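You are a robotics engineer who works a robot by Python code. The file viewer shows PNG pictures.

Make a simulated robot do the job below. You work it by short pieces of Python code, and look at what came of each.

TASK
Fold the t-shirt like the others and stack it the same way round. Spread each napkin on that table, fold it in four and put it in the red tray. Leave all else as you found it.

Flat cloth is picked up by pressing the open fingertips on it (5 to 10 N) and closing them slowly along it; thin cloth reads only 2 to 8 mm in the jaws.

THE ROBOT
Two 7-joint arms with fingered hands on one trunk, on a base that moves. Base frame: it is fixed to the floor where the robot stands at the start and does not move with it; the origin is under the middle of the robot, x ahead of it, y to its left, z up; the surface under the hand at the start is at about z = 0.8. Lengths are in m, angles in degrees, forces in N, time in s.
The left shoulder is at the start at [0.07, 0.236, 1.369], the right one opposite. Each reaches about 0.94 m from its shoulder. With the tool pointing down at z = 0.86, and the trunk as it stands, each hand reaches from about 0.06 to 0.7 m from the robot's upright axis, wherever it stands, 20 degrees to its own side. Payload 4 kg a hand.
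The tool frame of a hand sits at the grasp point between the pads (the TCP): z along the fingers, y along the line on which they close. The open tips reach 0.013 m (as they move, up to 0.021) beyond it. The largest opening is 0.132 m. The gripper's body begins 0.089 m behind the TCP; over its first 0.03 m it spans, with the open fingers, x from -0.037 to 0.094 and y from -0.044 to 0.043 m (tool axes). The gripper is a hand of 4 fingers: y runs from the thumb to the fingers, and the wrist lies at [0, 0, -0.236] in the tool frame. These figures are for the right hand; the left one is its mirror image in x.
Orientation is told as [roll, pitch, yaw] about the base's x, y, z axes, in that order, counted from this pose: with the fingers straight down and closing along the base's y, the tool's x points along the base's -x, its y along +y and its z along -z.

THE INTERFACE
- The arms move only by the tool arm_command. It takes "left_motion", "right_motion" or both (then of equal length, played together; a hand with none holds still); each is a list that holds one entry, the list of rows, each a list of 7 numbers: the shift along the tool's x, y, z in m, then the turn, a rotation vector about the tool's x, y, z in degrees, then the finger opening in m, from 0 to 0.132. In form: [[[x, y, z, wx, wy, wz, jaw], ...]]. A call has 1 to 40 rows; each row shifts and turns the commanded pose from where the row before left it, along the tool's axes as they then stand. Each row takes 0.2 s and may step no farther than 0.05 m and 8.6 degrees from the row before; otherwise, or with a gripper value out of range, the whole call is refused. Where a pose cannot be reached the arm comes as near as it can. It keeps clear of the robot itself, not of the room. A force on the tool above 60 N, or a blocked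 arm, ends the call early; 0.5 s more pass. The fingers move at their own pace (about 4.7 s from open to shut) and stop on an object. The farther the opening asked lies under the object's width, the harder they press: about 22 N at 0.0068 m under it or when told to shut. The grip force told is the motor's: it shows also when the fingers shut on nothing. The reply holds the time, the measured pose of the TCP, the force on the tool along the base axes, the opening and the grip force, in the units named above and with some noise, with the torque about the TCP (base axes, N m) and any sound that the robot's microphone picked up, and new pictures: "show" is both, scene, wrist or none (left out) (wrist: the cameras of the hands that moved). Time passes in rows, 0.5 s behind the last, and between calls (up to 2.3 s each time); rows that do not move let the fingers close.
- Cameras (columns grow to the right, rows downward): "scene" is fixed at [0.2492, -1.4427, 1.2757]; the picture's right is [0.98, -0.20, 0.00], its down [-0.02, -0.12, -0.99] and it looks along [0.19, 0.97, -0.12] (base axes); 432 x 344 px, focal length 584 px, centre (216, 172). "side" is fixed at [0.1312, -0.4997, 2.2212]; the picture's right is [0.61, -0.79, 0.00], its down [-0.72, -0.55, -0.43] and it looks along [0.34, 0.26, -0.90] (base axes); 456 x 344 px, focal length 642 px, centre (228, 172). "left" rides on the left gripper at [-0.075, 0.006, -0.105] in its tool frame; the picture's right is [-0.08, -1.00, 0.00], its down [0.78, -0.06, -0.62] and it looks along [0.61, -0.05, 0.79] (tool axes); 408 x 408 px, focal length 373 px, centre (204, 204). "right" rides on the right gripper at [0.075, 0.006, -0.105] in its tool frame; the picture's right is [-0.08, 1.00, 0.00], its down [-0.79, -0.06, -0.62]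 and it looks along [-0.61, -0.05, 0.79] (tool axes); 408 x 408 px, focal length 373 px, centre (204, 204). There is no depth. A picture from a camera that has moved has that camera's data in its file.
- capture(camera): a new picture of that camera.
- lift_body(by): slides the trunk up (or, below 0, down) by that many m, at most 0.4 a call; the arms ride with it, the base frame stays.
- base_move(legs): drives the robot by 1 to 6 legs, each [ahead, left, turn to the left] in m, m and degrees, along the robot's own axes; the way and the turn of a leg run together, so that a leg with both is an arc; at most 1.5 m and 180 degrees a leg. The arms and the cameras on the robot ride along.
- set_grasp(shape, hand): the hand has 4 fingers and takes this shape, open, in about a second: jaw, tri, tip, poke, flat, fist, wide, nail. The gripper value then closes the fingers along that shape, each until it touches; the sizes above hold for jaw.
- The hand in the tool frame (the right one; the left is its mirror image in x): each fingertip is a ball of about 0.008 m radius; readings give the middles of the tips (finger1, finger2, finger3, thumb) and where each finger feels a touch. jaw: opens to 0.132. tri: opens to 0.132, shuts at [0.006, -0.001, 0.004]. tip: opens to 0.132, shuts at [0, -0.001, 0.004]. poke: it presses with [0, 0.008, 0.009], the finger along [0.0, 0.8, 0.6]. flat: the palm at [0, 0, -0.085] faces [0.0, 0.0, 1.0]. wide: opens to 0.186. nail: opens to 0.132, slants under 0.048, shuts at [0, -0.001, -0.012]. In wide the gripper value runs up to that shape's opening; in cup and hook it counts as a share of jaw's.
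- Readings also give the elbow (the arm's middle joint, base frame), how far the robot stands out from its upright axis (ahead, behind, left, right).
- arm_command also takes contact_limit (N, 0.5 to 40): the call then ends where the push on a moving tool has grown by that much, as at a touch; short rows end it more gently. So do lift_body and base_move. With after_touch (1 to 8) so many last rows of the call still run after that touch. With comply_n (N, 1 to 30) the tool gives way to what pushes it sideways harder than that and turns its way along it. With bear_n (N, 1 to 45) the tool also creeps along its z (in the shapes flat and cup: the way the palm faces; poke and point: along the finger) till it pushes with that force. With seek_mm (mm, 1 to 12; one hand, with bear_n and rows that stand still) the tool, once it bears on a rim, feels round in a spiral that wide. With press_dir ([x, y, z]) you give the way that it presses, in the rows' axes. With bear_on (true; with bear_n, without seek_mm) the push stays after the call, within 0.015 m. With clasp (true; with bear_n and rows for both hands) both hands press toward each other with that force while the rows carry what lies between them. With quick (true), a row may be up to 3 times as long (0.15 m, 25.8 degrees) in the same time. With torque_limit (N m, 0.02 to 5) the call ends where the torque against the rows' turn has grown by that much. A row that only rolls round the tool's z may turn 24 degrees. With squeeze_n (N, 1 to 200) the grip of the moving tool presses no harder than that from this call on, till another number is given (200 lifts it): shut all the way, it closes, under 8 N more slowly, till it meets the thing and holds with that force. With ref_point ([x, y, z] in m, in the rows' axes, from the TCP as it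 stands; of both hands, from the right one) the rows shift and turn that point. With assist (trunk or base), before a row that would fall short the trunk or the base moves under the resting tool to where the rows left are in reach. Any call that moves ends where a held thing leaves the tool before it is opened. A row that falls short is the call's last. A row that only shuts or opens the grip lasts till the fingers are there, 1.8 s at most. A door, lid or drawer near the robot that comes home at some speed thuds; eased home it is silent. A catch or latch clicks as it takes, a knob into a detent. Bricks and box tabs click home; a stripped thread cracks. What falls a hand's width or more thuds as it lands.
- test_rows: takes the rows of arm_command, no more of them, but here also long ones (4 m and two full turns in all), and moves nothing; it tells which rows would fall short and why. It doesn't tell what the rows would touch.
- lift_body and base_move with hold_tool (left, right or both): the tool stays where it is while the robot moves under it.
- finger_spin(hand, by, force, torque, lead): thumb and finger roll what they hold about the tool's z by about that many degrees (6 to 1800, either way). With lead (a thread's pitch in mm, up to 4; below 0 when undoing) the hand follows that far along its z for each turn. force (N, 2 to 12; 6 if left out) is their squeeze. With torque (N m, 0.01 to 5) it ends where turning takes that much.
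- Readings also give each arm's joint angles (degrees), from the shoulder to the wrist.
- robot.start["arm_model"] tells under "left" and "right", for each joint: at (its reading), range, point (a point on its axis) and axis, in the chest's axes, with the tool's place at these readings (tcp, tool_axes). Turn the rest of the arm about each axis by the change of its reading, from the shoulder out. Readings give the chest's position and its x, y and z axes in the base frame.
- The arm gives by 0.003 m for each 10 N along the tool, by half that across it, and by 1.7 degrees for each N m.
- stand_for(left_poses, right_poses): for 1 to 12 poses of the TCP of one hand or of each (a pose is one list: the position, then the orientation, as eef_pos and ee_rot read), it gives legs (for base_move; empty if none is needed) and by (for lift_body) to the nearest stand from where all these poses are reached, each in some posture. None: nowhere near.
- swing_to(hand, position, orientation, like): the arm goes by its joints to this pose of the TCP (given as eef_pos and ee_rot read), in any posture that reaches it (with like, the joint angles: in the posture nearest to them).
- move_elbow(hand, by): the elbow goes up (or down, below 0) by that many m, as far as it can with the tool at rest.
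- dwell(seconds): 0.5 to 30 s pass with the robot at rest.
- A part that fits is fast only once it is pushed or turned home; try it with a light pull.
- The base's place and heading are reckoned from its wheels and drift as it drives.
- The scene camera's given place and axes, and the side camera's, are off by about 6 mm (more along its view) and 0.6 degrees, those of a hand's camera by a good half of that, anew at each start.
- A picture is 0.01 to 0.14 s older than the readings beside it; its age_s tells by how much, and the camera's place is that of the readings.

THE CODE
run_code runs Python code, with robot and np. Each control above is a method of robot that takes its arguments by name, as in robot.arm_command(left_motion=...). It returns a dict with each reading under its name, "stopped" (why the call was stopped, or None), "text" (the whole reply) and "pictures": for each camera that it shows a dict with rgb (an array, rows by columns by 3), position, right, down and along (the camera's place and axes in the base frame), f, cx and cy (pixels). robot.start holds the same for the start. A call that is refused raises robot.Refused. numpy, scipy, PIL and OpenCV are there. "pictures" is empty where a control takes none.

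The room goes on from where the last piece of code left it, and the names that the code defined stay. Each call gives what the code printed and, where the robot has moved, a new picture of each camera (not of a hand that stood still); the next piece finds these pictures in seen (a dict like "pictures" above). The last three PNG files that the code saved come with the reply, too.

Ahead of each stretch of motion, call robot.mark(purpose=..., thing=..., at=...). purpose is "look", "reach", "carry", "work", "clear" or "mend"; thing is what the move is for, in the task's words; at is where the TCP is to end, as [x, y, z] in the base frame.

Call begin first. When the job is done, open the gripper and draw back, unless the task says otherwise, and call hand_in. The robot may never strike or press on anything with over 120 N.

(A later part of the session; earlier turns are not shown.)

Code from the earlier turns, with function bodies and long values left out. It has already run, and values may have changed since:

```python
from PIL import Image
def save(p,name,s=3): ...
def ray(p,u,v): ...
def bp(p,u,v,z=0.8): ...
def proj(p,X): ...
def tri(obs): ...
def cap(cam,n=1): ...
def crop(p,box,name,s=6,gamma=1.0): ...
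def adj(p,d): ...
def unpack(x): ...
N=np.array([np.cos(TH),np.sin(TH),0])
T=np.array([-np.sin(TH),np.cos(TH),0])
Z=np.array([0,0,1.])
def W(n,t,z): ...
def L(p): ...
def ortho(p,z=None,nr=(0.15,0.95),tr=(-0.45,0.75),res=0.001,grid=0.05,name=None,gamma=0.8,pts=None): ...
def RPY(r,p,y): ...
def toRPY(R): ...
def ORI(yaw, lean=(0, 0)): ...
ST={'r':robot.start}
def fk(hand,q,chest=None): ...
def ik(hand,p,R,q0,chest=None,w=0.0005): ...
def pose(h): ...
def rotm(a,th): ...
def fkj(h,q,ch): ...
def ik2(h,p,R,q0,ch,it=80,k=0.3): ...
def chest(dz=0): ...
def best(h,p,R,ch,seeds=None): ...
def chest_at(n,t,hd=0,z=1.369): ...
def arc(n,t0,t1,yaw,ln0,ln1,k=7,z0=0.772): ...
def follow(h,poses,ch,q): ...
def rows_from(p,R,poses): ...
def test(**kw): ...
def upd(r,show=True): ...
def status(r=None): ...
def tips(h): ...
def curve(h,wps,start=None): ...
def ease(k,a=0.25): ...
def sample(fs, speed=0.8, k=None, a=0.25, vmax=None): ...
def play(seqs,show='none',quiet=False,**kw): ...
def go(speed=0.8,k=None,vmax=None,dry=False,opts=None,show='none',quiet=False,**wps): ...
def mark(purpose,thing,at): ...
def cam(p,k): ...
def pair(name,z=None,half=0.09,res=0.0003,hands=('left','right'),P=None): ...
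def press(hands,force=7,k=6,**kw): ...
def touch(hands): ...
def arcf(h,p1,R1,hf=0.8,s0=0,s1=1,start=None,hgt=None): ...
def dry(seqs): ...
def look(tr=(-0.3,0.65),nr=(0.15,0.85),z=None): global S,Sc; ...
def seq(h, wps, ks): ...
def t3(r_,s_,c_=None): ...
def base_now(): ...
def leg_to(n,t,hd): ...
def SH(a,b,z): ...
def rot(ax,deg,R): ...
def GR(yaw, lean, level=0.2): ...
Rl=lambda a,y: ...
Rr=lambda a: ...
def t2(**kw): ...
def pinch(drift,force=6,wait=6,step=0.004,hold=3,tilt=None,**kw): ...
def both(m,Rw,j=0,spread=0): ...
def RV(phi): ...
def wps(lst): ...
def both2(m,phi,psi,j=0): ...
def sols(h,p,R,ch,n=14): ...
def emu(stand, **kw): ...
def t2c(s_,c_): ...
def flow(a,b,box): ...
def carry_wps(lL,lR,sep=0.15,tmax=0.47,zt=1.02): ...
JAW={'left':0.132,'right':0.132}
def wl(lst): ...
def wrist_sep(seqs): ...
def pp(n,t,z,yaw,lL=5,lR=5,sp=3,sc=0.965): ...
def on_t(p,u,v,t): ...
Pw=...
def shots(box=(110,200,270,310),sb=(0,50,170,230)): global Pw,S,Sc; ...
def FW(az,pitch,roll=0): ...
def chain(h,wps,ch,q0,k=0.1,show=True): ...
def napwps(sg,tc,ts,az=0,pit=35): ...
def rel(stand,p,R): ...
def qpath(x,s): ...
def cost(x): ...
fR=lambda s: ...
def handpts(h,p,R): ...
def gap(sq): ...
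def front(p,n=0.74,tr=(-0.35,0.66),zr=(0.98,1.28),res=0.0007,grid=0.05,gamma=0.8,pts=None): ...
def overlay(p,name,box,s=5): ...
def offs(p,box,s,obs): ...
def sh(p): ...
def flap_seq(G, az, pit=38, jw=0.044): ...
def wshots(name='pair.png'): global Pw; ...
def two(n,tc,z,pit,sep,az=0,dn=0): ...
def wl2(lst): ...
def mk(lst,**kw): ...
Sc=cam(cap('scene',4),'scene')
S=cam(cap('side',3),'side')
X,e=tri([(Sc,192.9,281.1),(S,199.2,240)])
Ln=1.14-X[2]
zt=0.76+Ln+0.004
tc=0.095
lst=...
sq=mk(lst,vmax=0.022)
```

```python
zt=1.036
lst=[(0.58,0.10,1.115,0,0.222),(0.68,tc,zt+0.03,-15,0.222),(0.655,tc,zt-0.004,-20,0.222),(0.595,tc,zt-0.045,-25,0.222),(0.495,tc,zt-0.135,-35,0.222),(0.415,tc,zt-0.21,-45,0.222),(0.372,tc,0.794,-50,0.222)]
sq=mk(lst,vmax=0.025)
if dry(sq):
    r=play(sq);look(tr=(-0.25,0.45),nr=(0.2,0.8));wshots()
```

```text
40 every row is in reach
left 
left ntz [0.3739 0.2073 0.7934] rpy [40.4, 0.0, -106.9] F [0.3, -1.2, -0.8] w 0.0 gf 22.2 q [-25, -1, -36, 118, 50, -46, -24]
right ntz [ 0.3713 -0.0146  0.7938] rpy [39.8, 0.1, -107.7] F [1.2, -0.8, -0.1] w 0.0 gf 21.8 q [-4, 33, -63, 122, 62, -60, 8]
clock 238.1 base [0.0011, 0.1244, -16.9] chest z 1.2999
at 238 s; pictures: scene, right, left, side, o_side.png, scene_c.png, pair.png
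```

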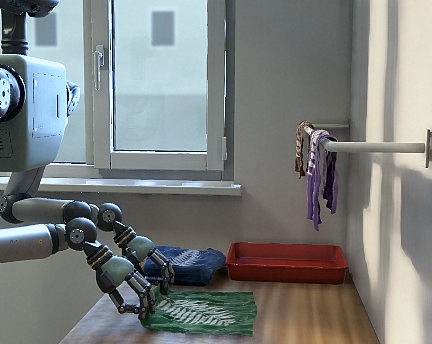

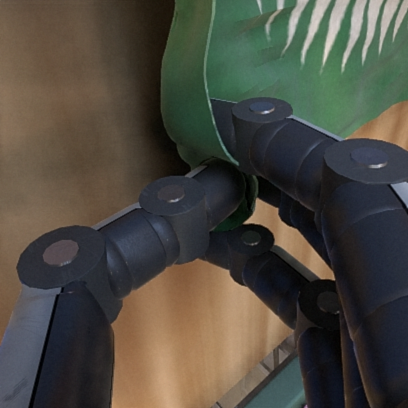

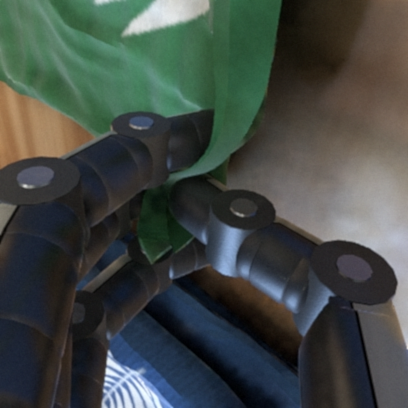

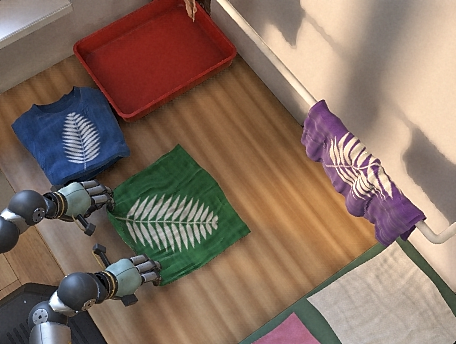

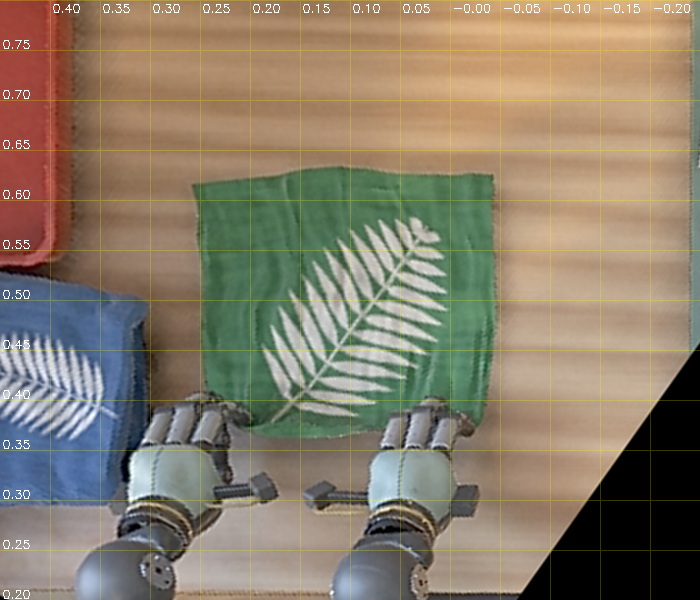

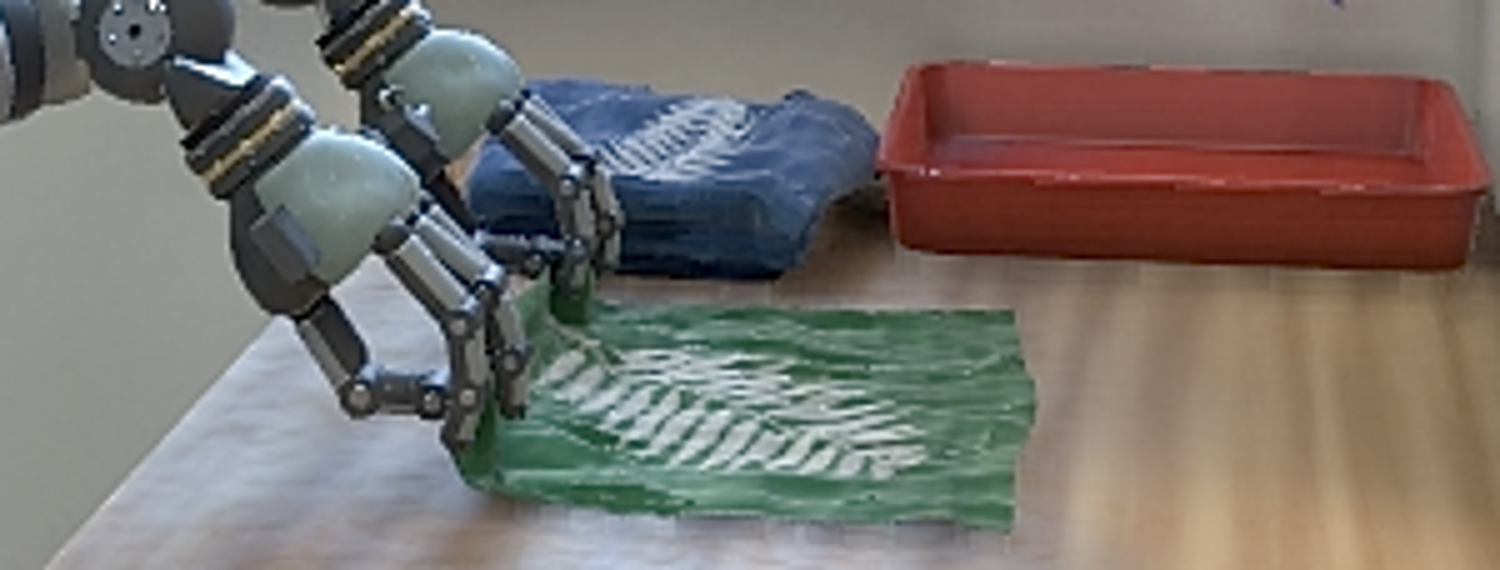

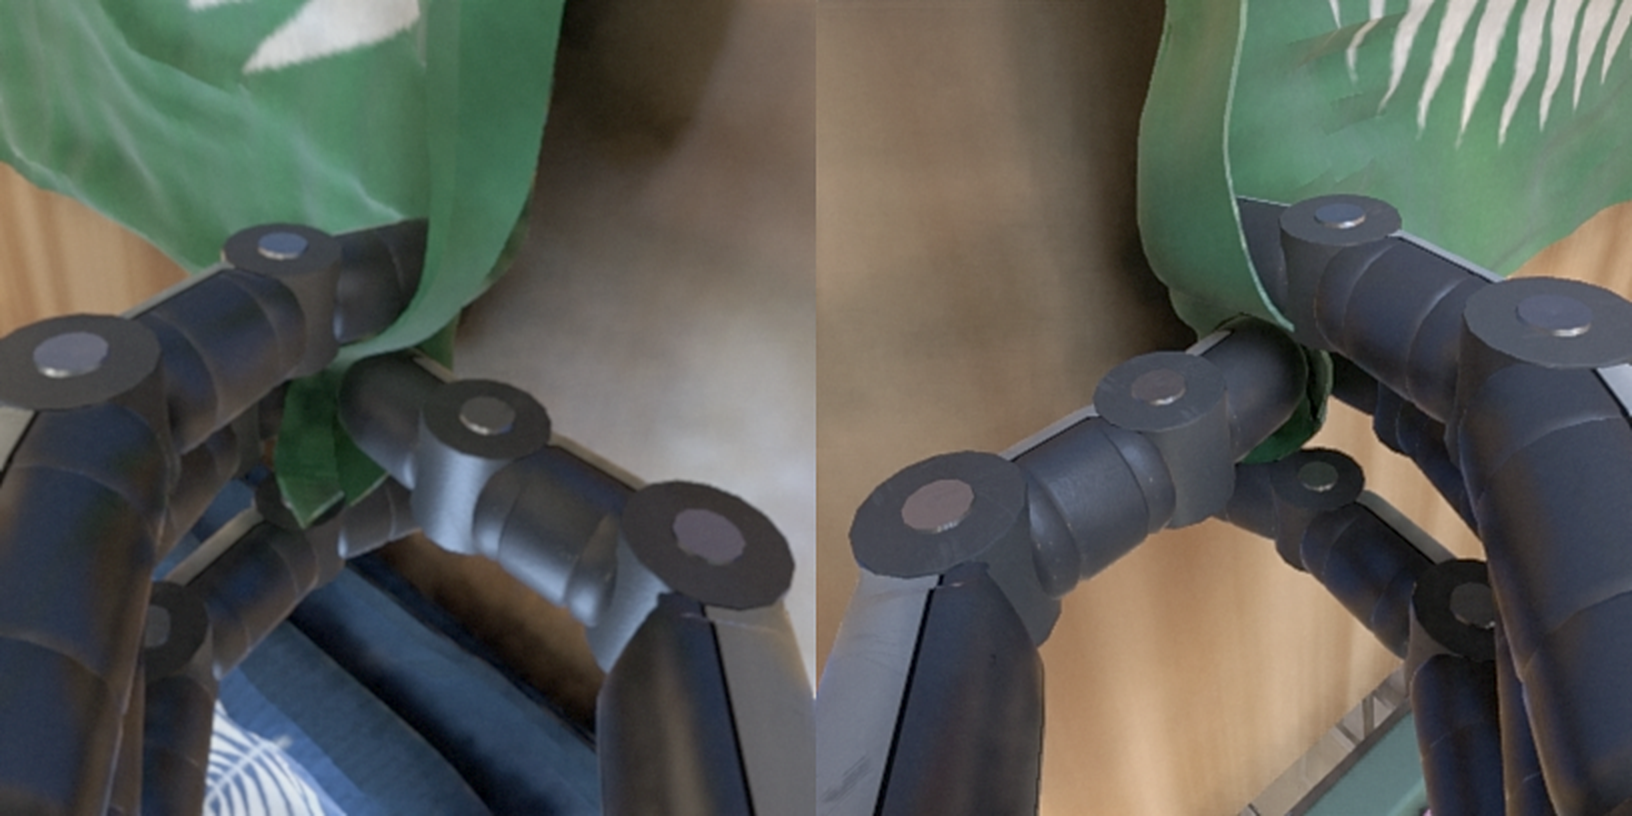

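```python
def twoj(n,tc,z,pit,sep,j,az=0):
    o=two(n,tc,z,pit,sep,az);return {h:(o[h][0],o[h][1],j) for h in o}
def mkseq(lst,ks):
    ps=[twoj(*a) for a in lst];return {h:seq(h,[p[h] for p in ps],ks) for h in('left','right')}
sq=mkseq([(0.362,tc,0.790,-50,0.222,0.006),(0.35,tc,0.789,-54,0.224,0.028),(0.30,tc,0.787,-72,0.226,0.034),(0.29,tc,0.80,-78,0.226,0.038),(0.30,tc,0.835,-84,0.226,0.042)],[2,4,5,2,2])
mark('clear','napkin',sq['right'][-1][0])
if dry(sq):
    r=play(sq);look(tr=(-0.25,0.45),nr=(0.2,0.8));wshots()
```

```text
15 left hand would fall short: row 10, 11, 12, 13, 14, 15 (row 10: the arm would meet the robot's body; short by 0.006 m and 2.0 degrees; another posture of the arm reaches the last pose; with assist the robot looks for a place from which the rows are in reach)
left
at 238 s; pictures: scene, side
```

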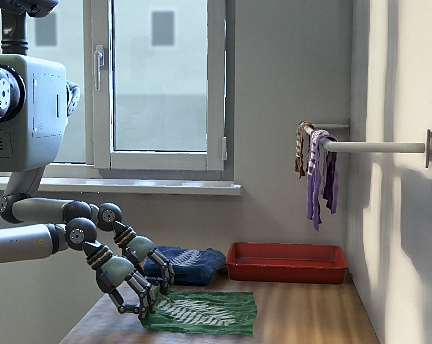

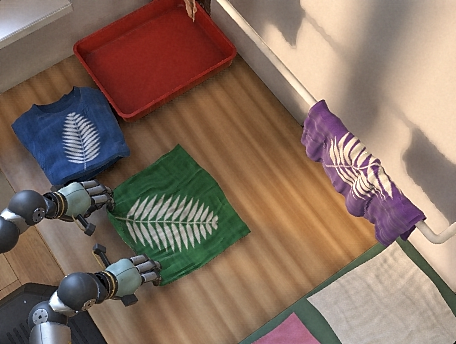

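```python
print(L(ST['r']['left_elbow']))
for v in ([(0.364,tc,0.790,-52,0.222,0.006),(0.352,tc,0.789,-58,0.224,0.028),(0.305,tc,0.785,-80,0.226,0.034),(0.297,tc,0.80,-86,0.226,0.038),(0.31,tc,0.835,-90,0.226,0.042)],
          [(0.364,tc,0.790,-53,0.222,0.006),(0.354,tc,0.789,-62,0.224,0.028),(0.31,tc,0.784,-86,0.226,0.034),(0.305,tc,0.80,-90,0.226,0.038),(0.32,tc,0.835,-90,0.226,0.042)]):
    sq=mkseq(v,[2,4,5,2,2])
    if dry(sq):
        r=play(sq);look(tr=(-0.25,0.45),nr=(0.2,0.8));wshots();break
```

```text
[-0.0931  0.3345  0.975 ]
15 left hand would fall short: row 9, 10, 11, 12, 13, 14, 15 (row 9: the arm would meet the robot's body; short by 0.009 m and 4.0 degrees; another posture of the arm reaches the last pose; with assist the robot looks for a place from which the rows are in reach)
left 
15 left hand would fall short: row 8, 9, 10, 11, 12, 13, 14, 15 (row 8: the arm would meet the robot's body; short by 0.009 m and 5.0 degrees; another posture of the arm reaches the last pose; with assist the robot looks for a place from which the rows are in reach)
left
at 238 s; pictures: scene, side
```

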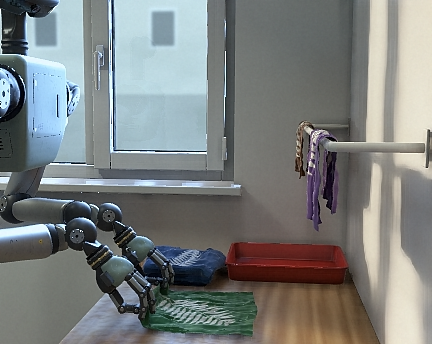

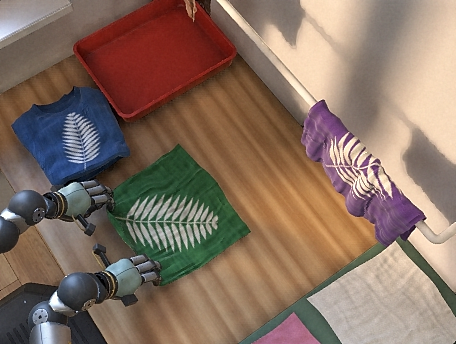

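```python
r=robot.move_elbow(hand='left',by=0.025);upd(r);print(L(ST['r']['left_elbow']))
for v in ([(0.362,tc,0.790,-50,0.222,0.006),(0.35,tc,0.789,-54,0.224,0.028),(0.30,tc,0.787,-72,0.226,0.034),(0.29,tc,0.80,-78,0.226,0.038),(0.30,tc,0.835,-84,0.226,0.042)],):
    sq=mkseq(v,[2,4,5,2,2])
    if dry(sq):
        r=play(sq);look(tr=(-0.25,0.45),nr=(0.2,0.8));wshots();break
```

```text
left ntz [0.3738 0.2086 0.7937] rpy [40.4, 0.2, -106.9] F [0.1, -1.0, -0.7] w 0.0 gf 21.8 q [18, 28, -90, 115, 83, -67, 8]
right ntz [ 0.3711 -0.0142  0.7939] rpy [39.8, 0.1, -107.7] F [1.0, -0.8, 0.1] w 0.0 gf 22.4 q [-4, 33, -64, 122, 62, -60, 8]
clock 240.1 base [0.0011, 0.1244, -16.9] chest z 1.3001
[0.1295 0.4955 0.9961]
15 left hand would fall short: row 10, 11, 12, 13, 14, 15 (row 10: the arm would meet the robot's body; short by 0.006 m and 2.0 degrees; another posture of the arm reaches the last pose; with assist the robot looks for a place from which the rows are in reach)
left
at 240 s; pictures: scene, side
```

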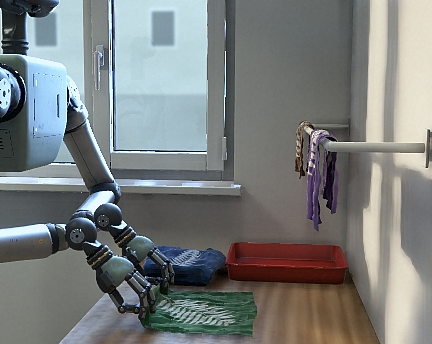

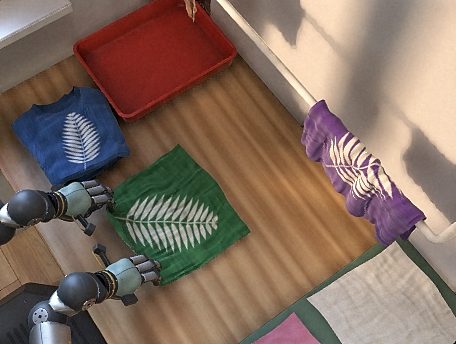

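```python
def relseq(pe,aze,ne,dt=0.0):
    out={}
    for h,sg in(('left',1),('right',-1)):
        t0=tc+sg*0.111
        wp=[(W(0.362,t0,0.790),FW(0,-50),0.006),(W(0.35,t0+sg*0.001,0.789),FW(-sg*aze*0.25,-50+(pe+50)*0.2),0.028),(W(ne,t0+sg*dt,0.787),FW(-sg*aze,pe),0.034),(W(ne-0.004,t0+sg*dt,0.80),FW(-sg*aze,pe-3),0.038),(W(ne+0.01,t0+sg*dt,0.835),FW(-sg*aze,pe-6),0.042)]
        out[h]=seq(h,wp,[2,4,5,2,2])
    return out
for a in[(-50,0,0.30),(-60,0,0.30),(-60,12,0.30),(-70,15,0.30),(-60,20,0.30)]:
    print(a,end=' ');dry(relseq(*a))
```

```text
(-50, 0, 0.3) 15 every row is in reach
left 
(-60, 0, 0.3) 15 left hand would fall short: row 14, 15 (row 14: the arm would meet the robot's body; short by 0.012 m and 1.0 degrees; another posture of the arm reaches the last pose; with assist the robot looks for a place from which the rows are in reach)
right hand would fall short: row 14, 15 (row 14: the arm would meet the robot's body; short by 0.006 m and 0.0 degrees; another posture of the arm reaches the last pose; with assist the robot looks for a place from which the rows are in reach)
left 
(-60, 12, 0.3) 15 every row is in reach
left 
(-70, 15, 0.3) 15 every row is in reach
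left 
(-60, 20, 0.3) 15 every row is in reach
left
at 240 s; pictures: scene, side
```

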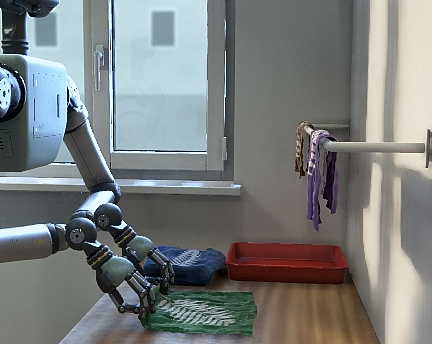

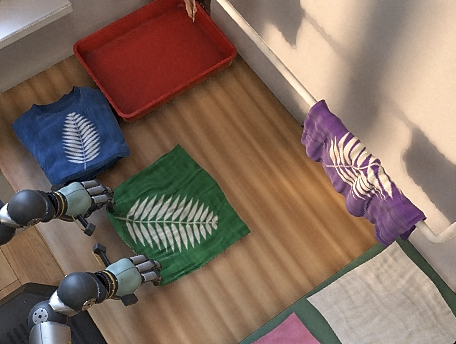

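```python
sq=relseq(-62,12,0.302)
if dry(sq):
    r=play(sq);look(tr=(-0.25,0.45),nr=(0.2,0.8));wshots()
```

```text
15 every row is in reach
left 
left ntz [0.3123 0.2054 0.8345] rpy [21.9, 0.0, -119.3] F [0.8, 0.0, -0.5] w 0.0389 gf 0.0 q [19, 36, -83, 131, 61, -92, 12]
right ntz [ 0.3126 -0.0168  0.8348] rpy [21.7, -0.1, -95.0] F [0.9, -0.6, 0.1] w 0.0403 gf 0.1 q [-24, 21, -24, 136, -2, -85, 22]
clock 244.3 base [0.0011, 0.1244, -16.9] chest z 1.3004
at 244 s; pictures: scene, right, left, side, o_side.png, scene_c.png, pair.png
```

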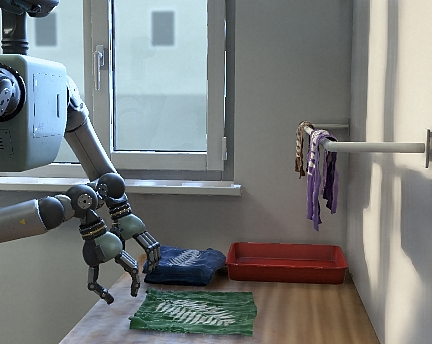

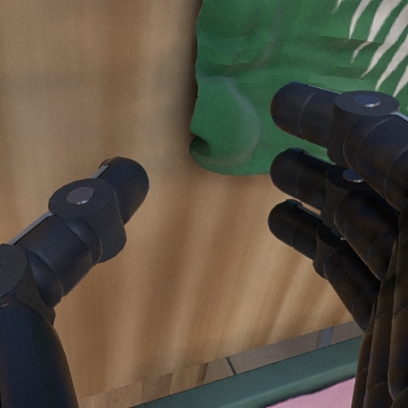

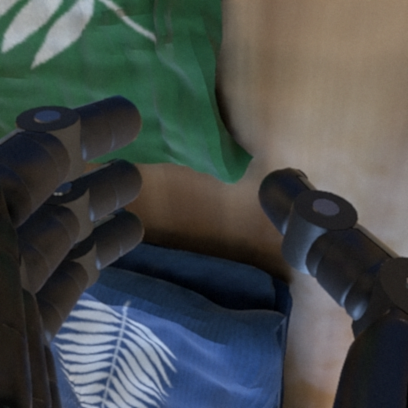

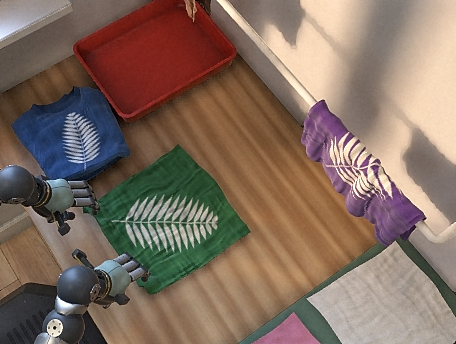

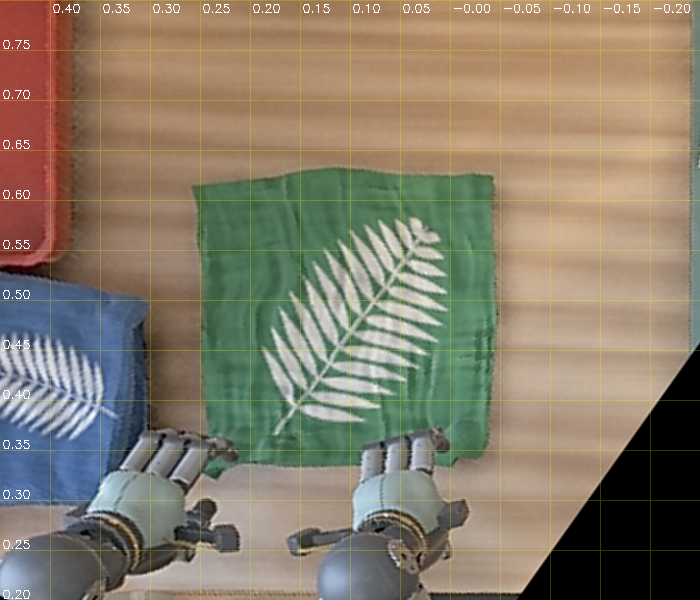

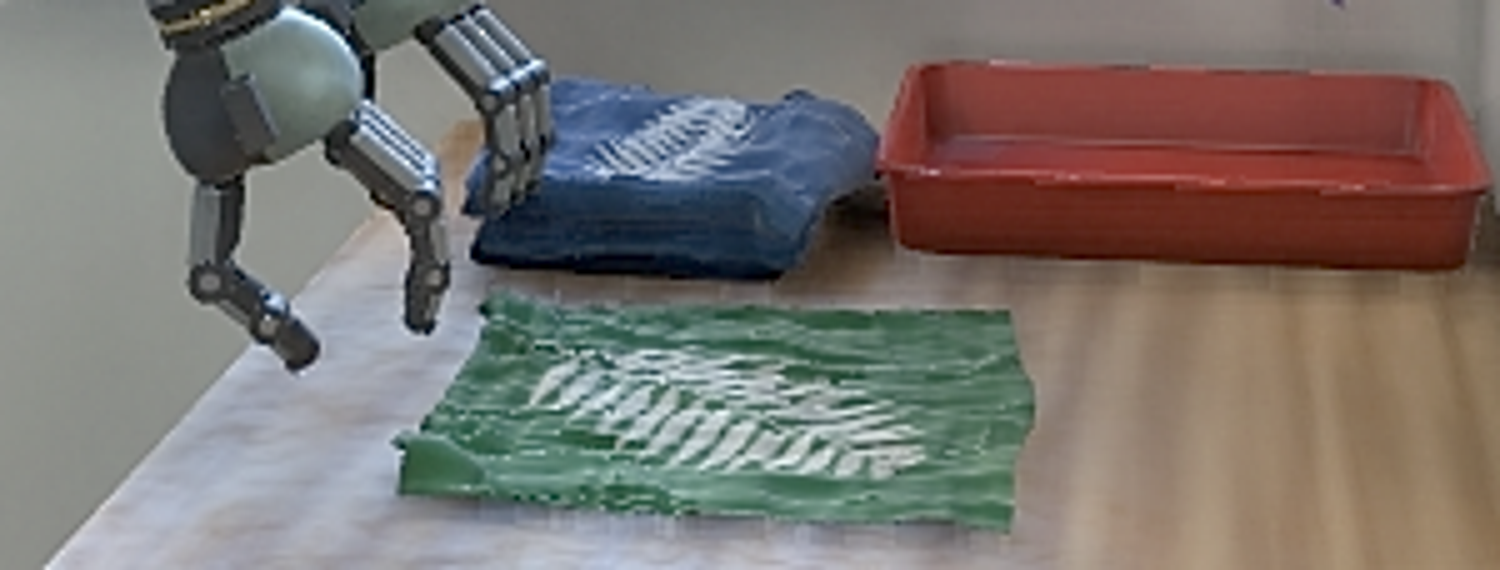

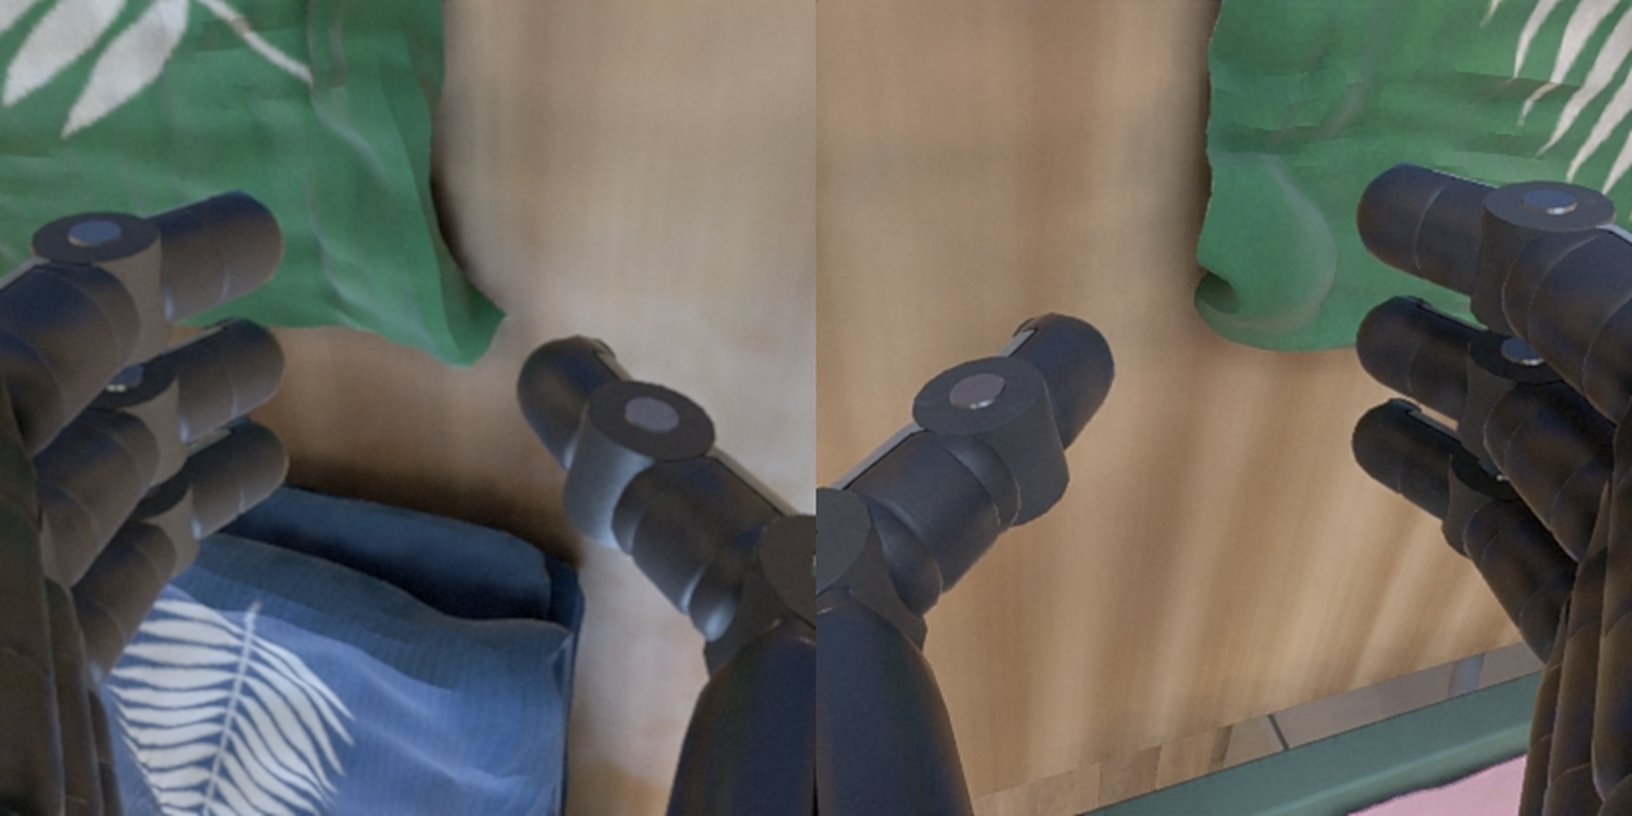

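```python
St=sh(S)
kw=dict(z=0.763,nr=(0.28,0.66),tr=(-0.1,0.3),res=0.0008,gamma=0.7)
Image.fromarray(np.hstack([ortho(St,**kw),np.maximum(ortho(Pw['left'],**kw),ortho(Pw['right'],**kw))])).save('o_side.png')
gl=W(0.465,0.200,0.80);gr=W(0.473,-0.019,0.80);Rg=GR(-88,0,0.2)
w={'left':[(W(0.39,0.203,0.84),FW(-5,-78),0.042),(gl+0.012*Z,Rg,0.042),(gl-0.016*Z,Rg,0.042)],'right':[(W(0.39,-0.018,0.84),FW(7,-78),0.042),(gr+0.012*Z,Rg,0.042),(gr-0.016*Z,Rg,0.042)]}
sq=sample({h:curve(h,w[h])[0] for h in w},vmax=0.025);print(gap(sq));dry(sq)
```

```text
0.023
12 every row is in reach
left
at 244 s; pictures: scene, side, o_side.png
```

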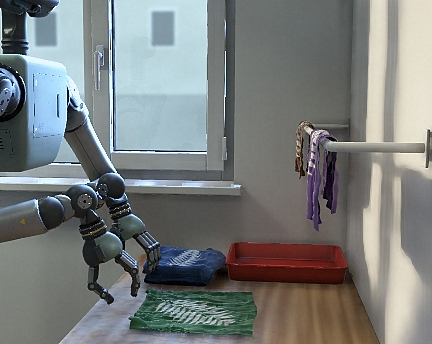

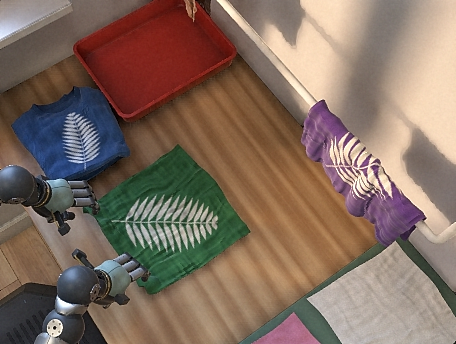

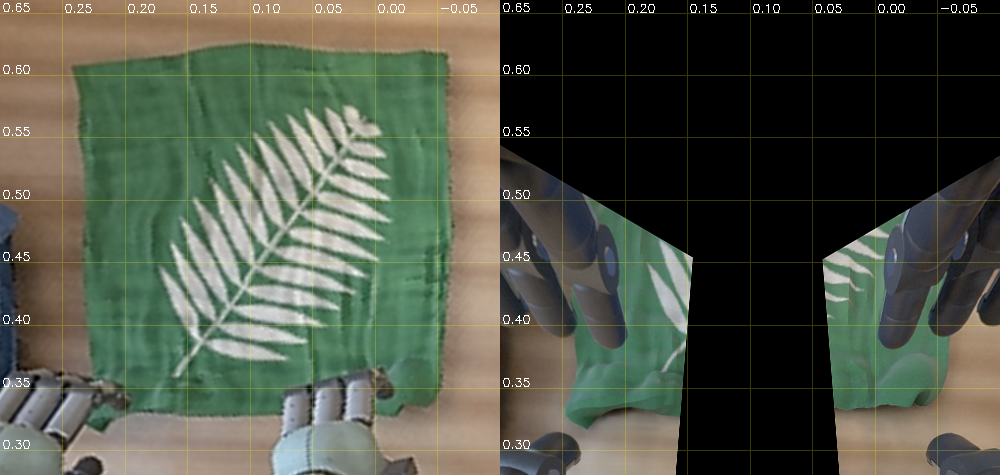

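```python
gl=W(0.467,0.202,0.80);gr=W(0.474,-0.023,0.80)
w={'left':[(W(0.39,0.203,0.84),FW(-5,-78),0.042),(gl+0.012*Z,Rg,0.042),(gl-0.019*Z,Rg,0.042)],'right':[(W(0.39,-0.02,0.84),FW(7,-78),0.042),(gr+0.012*Z,Rg,0.042),(gr-0.019*Z,Rg,0.042)]}
sq=sample({h:curve(h,w[h])[0] for h in w},vmax=0.022,a=0.35)
mark('reach','napkin',(gl+gr)/2-0.026*Z)
if dry(sq):
    r=play(sq)
    r=pinch({'left':np.zeros(3),'right':np.zeros(3)},force=7,wait=5);touch(['left','right'])
    look(tr=(-0.25,0.45),nr=(0.2,0.8));wshots()
```

```text
16 every row is in reach
left 
left ntz [0.4674 0.2024 0.7816] rpy [0.0, -0.2, -105.2] F [0.4, 0.7, -0.4] w 0.0389 gf 0.1 q [20, 2, -40, 86, 57, -107, -16]
right ntz [ 0.474  -0.023   0.7819] rpy [0.2, 0.5, -105.1] F [0.1, 0.6, 0.2] w 0.0403 gf 0.1 q [10, -2, -12, 95, 3, -104, 7]
clock 248.4 base [0.0011, 0.1244, -16.9] chest z 1.2994
STOPPED: stopped in row 8 (right hand): the held thing left the tool; the commanded pose is now the measured one
left ntz [0.4679 0.202  0.7713] rpy [0.1, -0.2, -105.2] F [1.1, 0.4, 1.8] w 0.0205 gf 8.2 q [19, 1, -38, 84, 56, -105, -18]
right ntz [ 0.4745 -0.0222  0.7707] rpy [0.4, 0.4, -105.1] F [-0.8, 0.8, 7.4] w 0.0287 gf 0.2 q [9, -2, -12, 93, 3, -102, 7]
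clock 250.8 base [0.0011, 0.1244, -16.9] chest z 1.2994
left [] M tool [ 0.04  -0.042  0.02 ] F tool [ 0.7  1.  -1.8]
[[0.4834 0.2031 0.7674]
 [0.4539 0.2016 0.7697]] [[0.0006, 0.0155, 0.0039], [0.0001, -0.014, 0.0016]]
right [] M tool [-0.093 -0.192  0.018] F tool [ 0.6 -0.9 -7.4]
[[ 0.4978 -0.0219  0.7659]
 [ 0.4527 -0.0229  0.7679]] [[-0.0006, 0.0233, 0.005], [0.0001, -0.0218, 0.0026]]
at 251 s; pictures: scene, right, left, side, o_side.png, scene_c.png, pair.png
```

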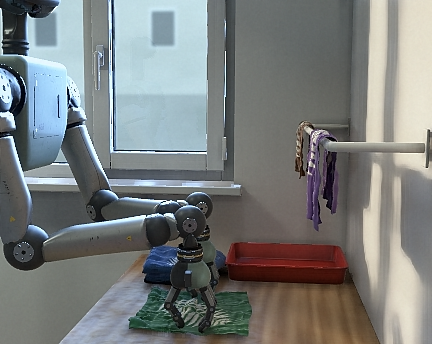

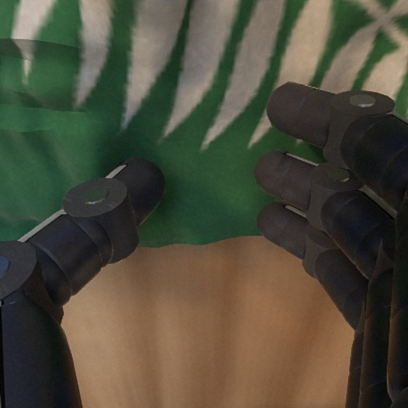

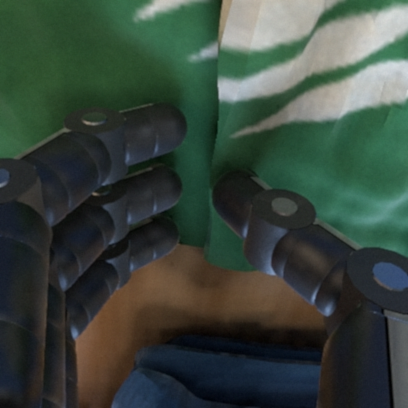

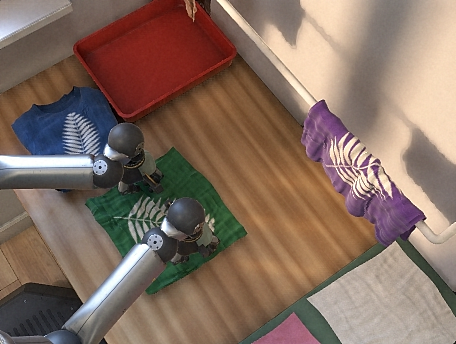

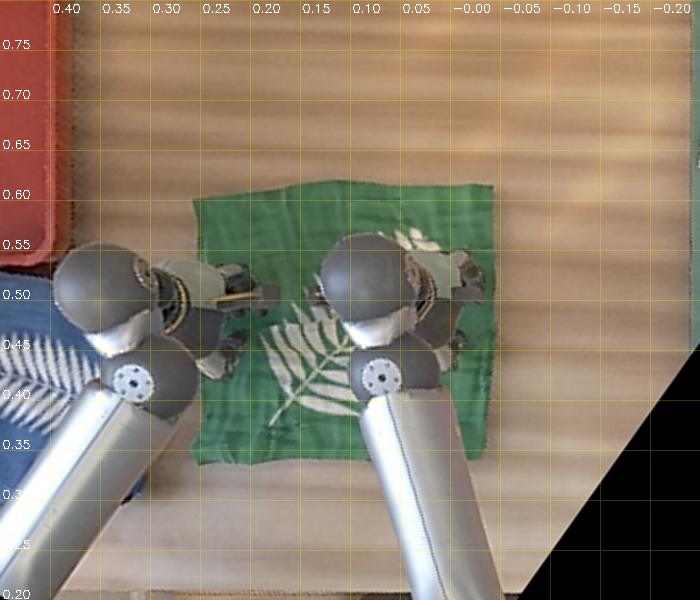

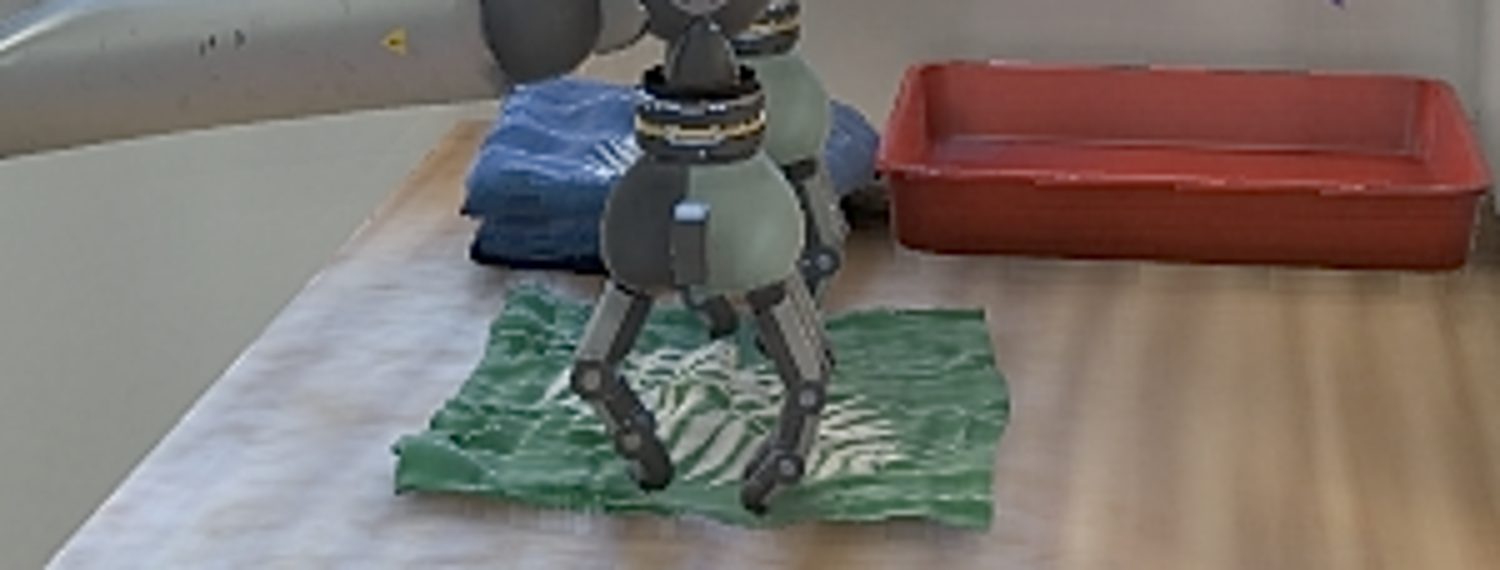

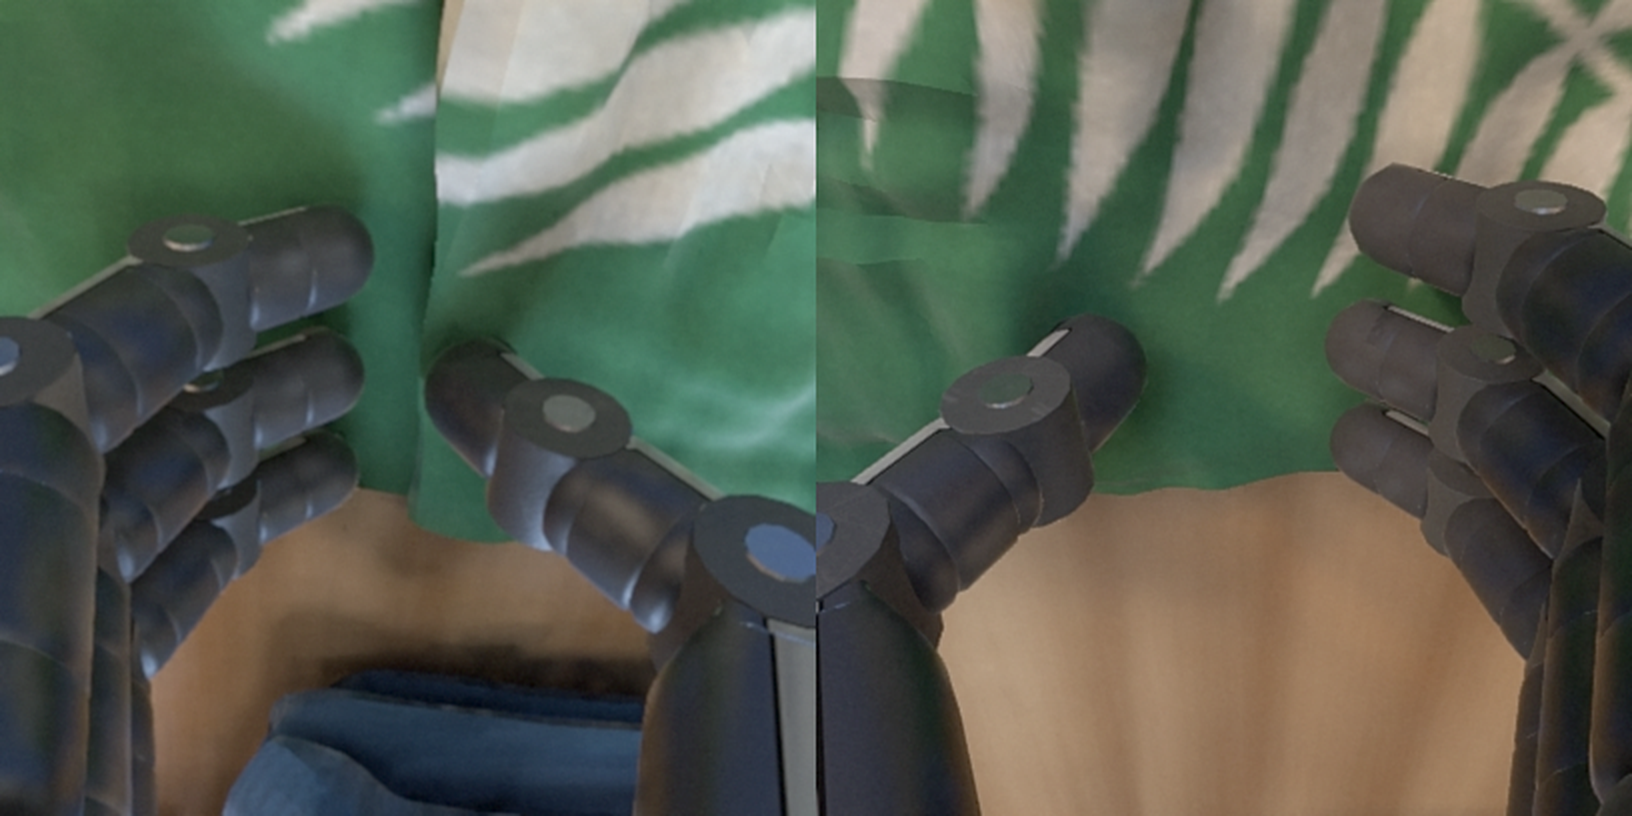

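```python
JAW['left']=0.0205;JAW['right']=0.0287
r=pinch({'left':np.zeros(3),'right':np.zeros(3)},force=7,wait=2,tilt={'right':-1.0,'left':-0.5});touch(['left','right'])
look(tr=(-0.25,0.45),nr=(0.2,0.8));wshots()
```

```text
left ntz [0.468  0.2013 0.7712] rpy [0.7, -0.3, -105.2] F [-0.7, 0.4, 6.5] w 0.0046 gf 21.2 q [18, 1, -38, 84, 56, -104, -18]
right ntz [ 0.4744 -0.0217  0.77  ] rpy [1.3, 0.3, -105.2] F [-1.4, 0.7, 6.7] w 0.003 gf 22.0 q [9, -1, -12, 93, 3, -101, 8]
clock 261.1 base [0.0011, 0.1244, -16.9] chest z 1.2994
left [] M tool [ 0.029 -0.122  0.018] F tool [ 0.2 -0.7 -6.5]
[[0.4794 0.2018 0.7672]
 [0.4616 0.2014 0.7694]] [[0.0001, 0.0114, 0.0041], [0.0003, -0.0064, 0.0017]]
right [] M tool [-0.047 -0.06   0.008] F tool [ 0.3 -1.4 -6.7]
[[ 0.4852 -0.0211  0.7663]
 [ 0.4698 -0.022   0.7687]] [[0.0002, 0.0107, 0.0039], [-0.0002, -0.0047, 0.0012]]
at 261 s; pictures: scene, right, left, side, o_side.png, scene_c.png, pair.png
```

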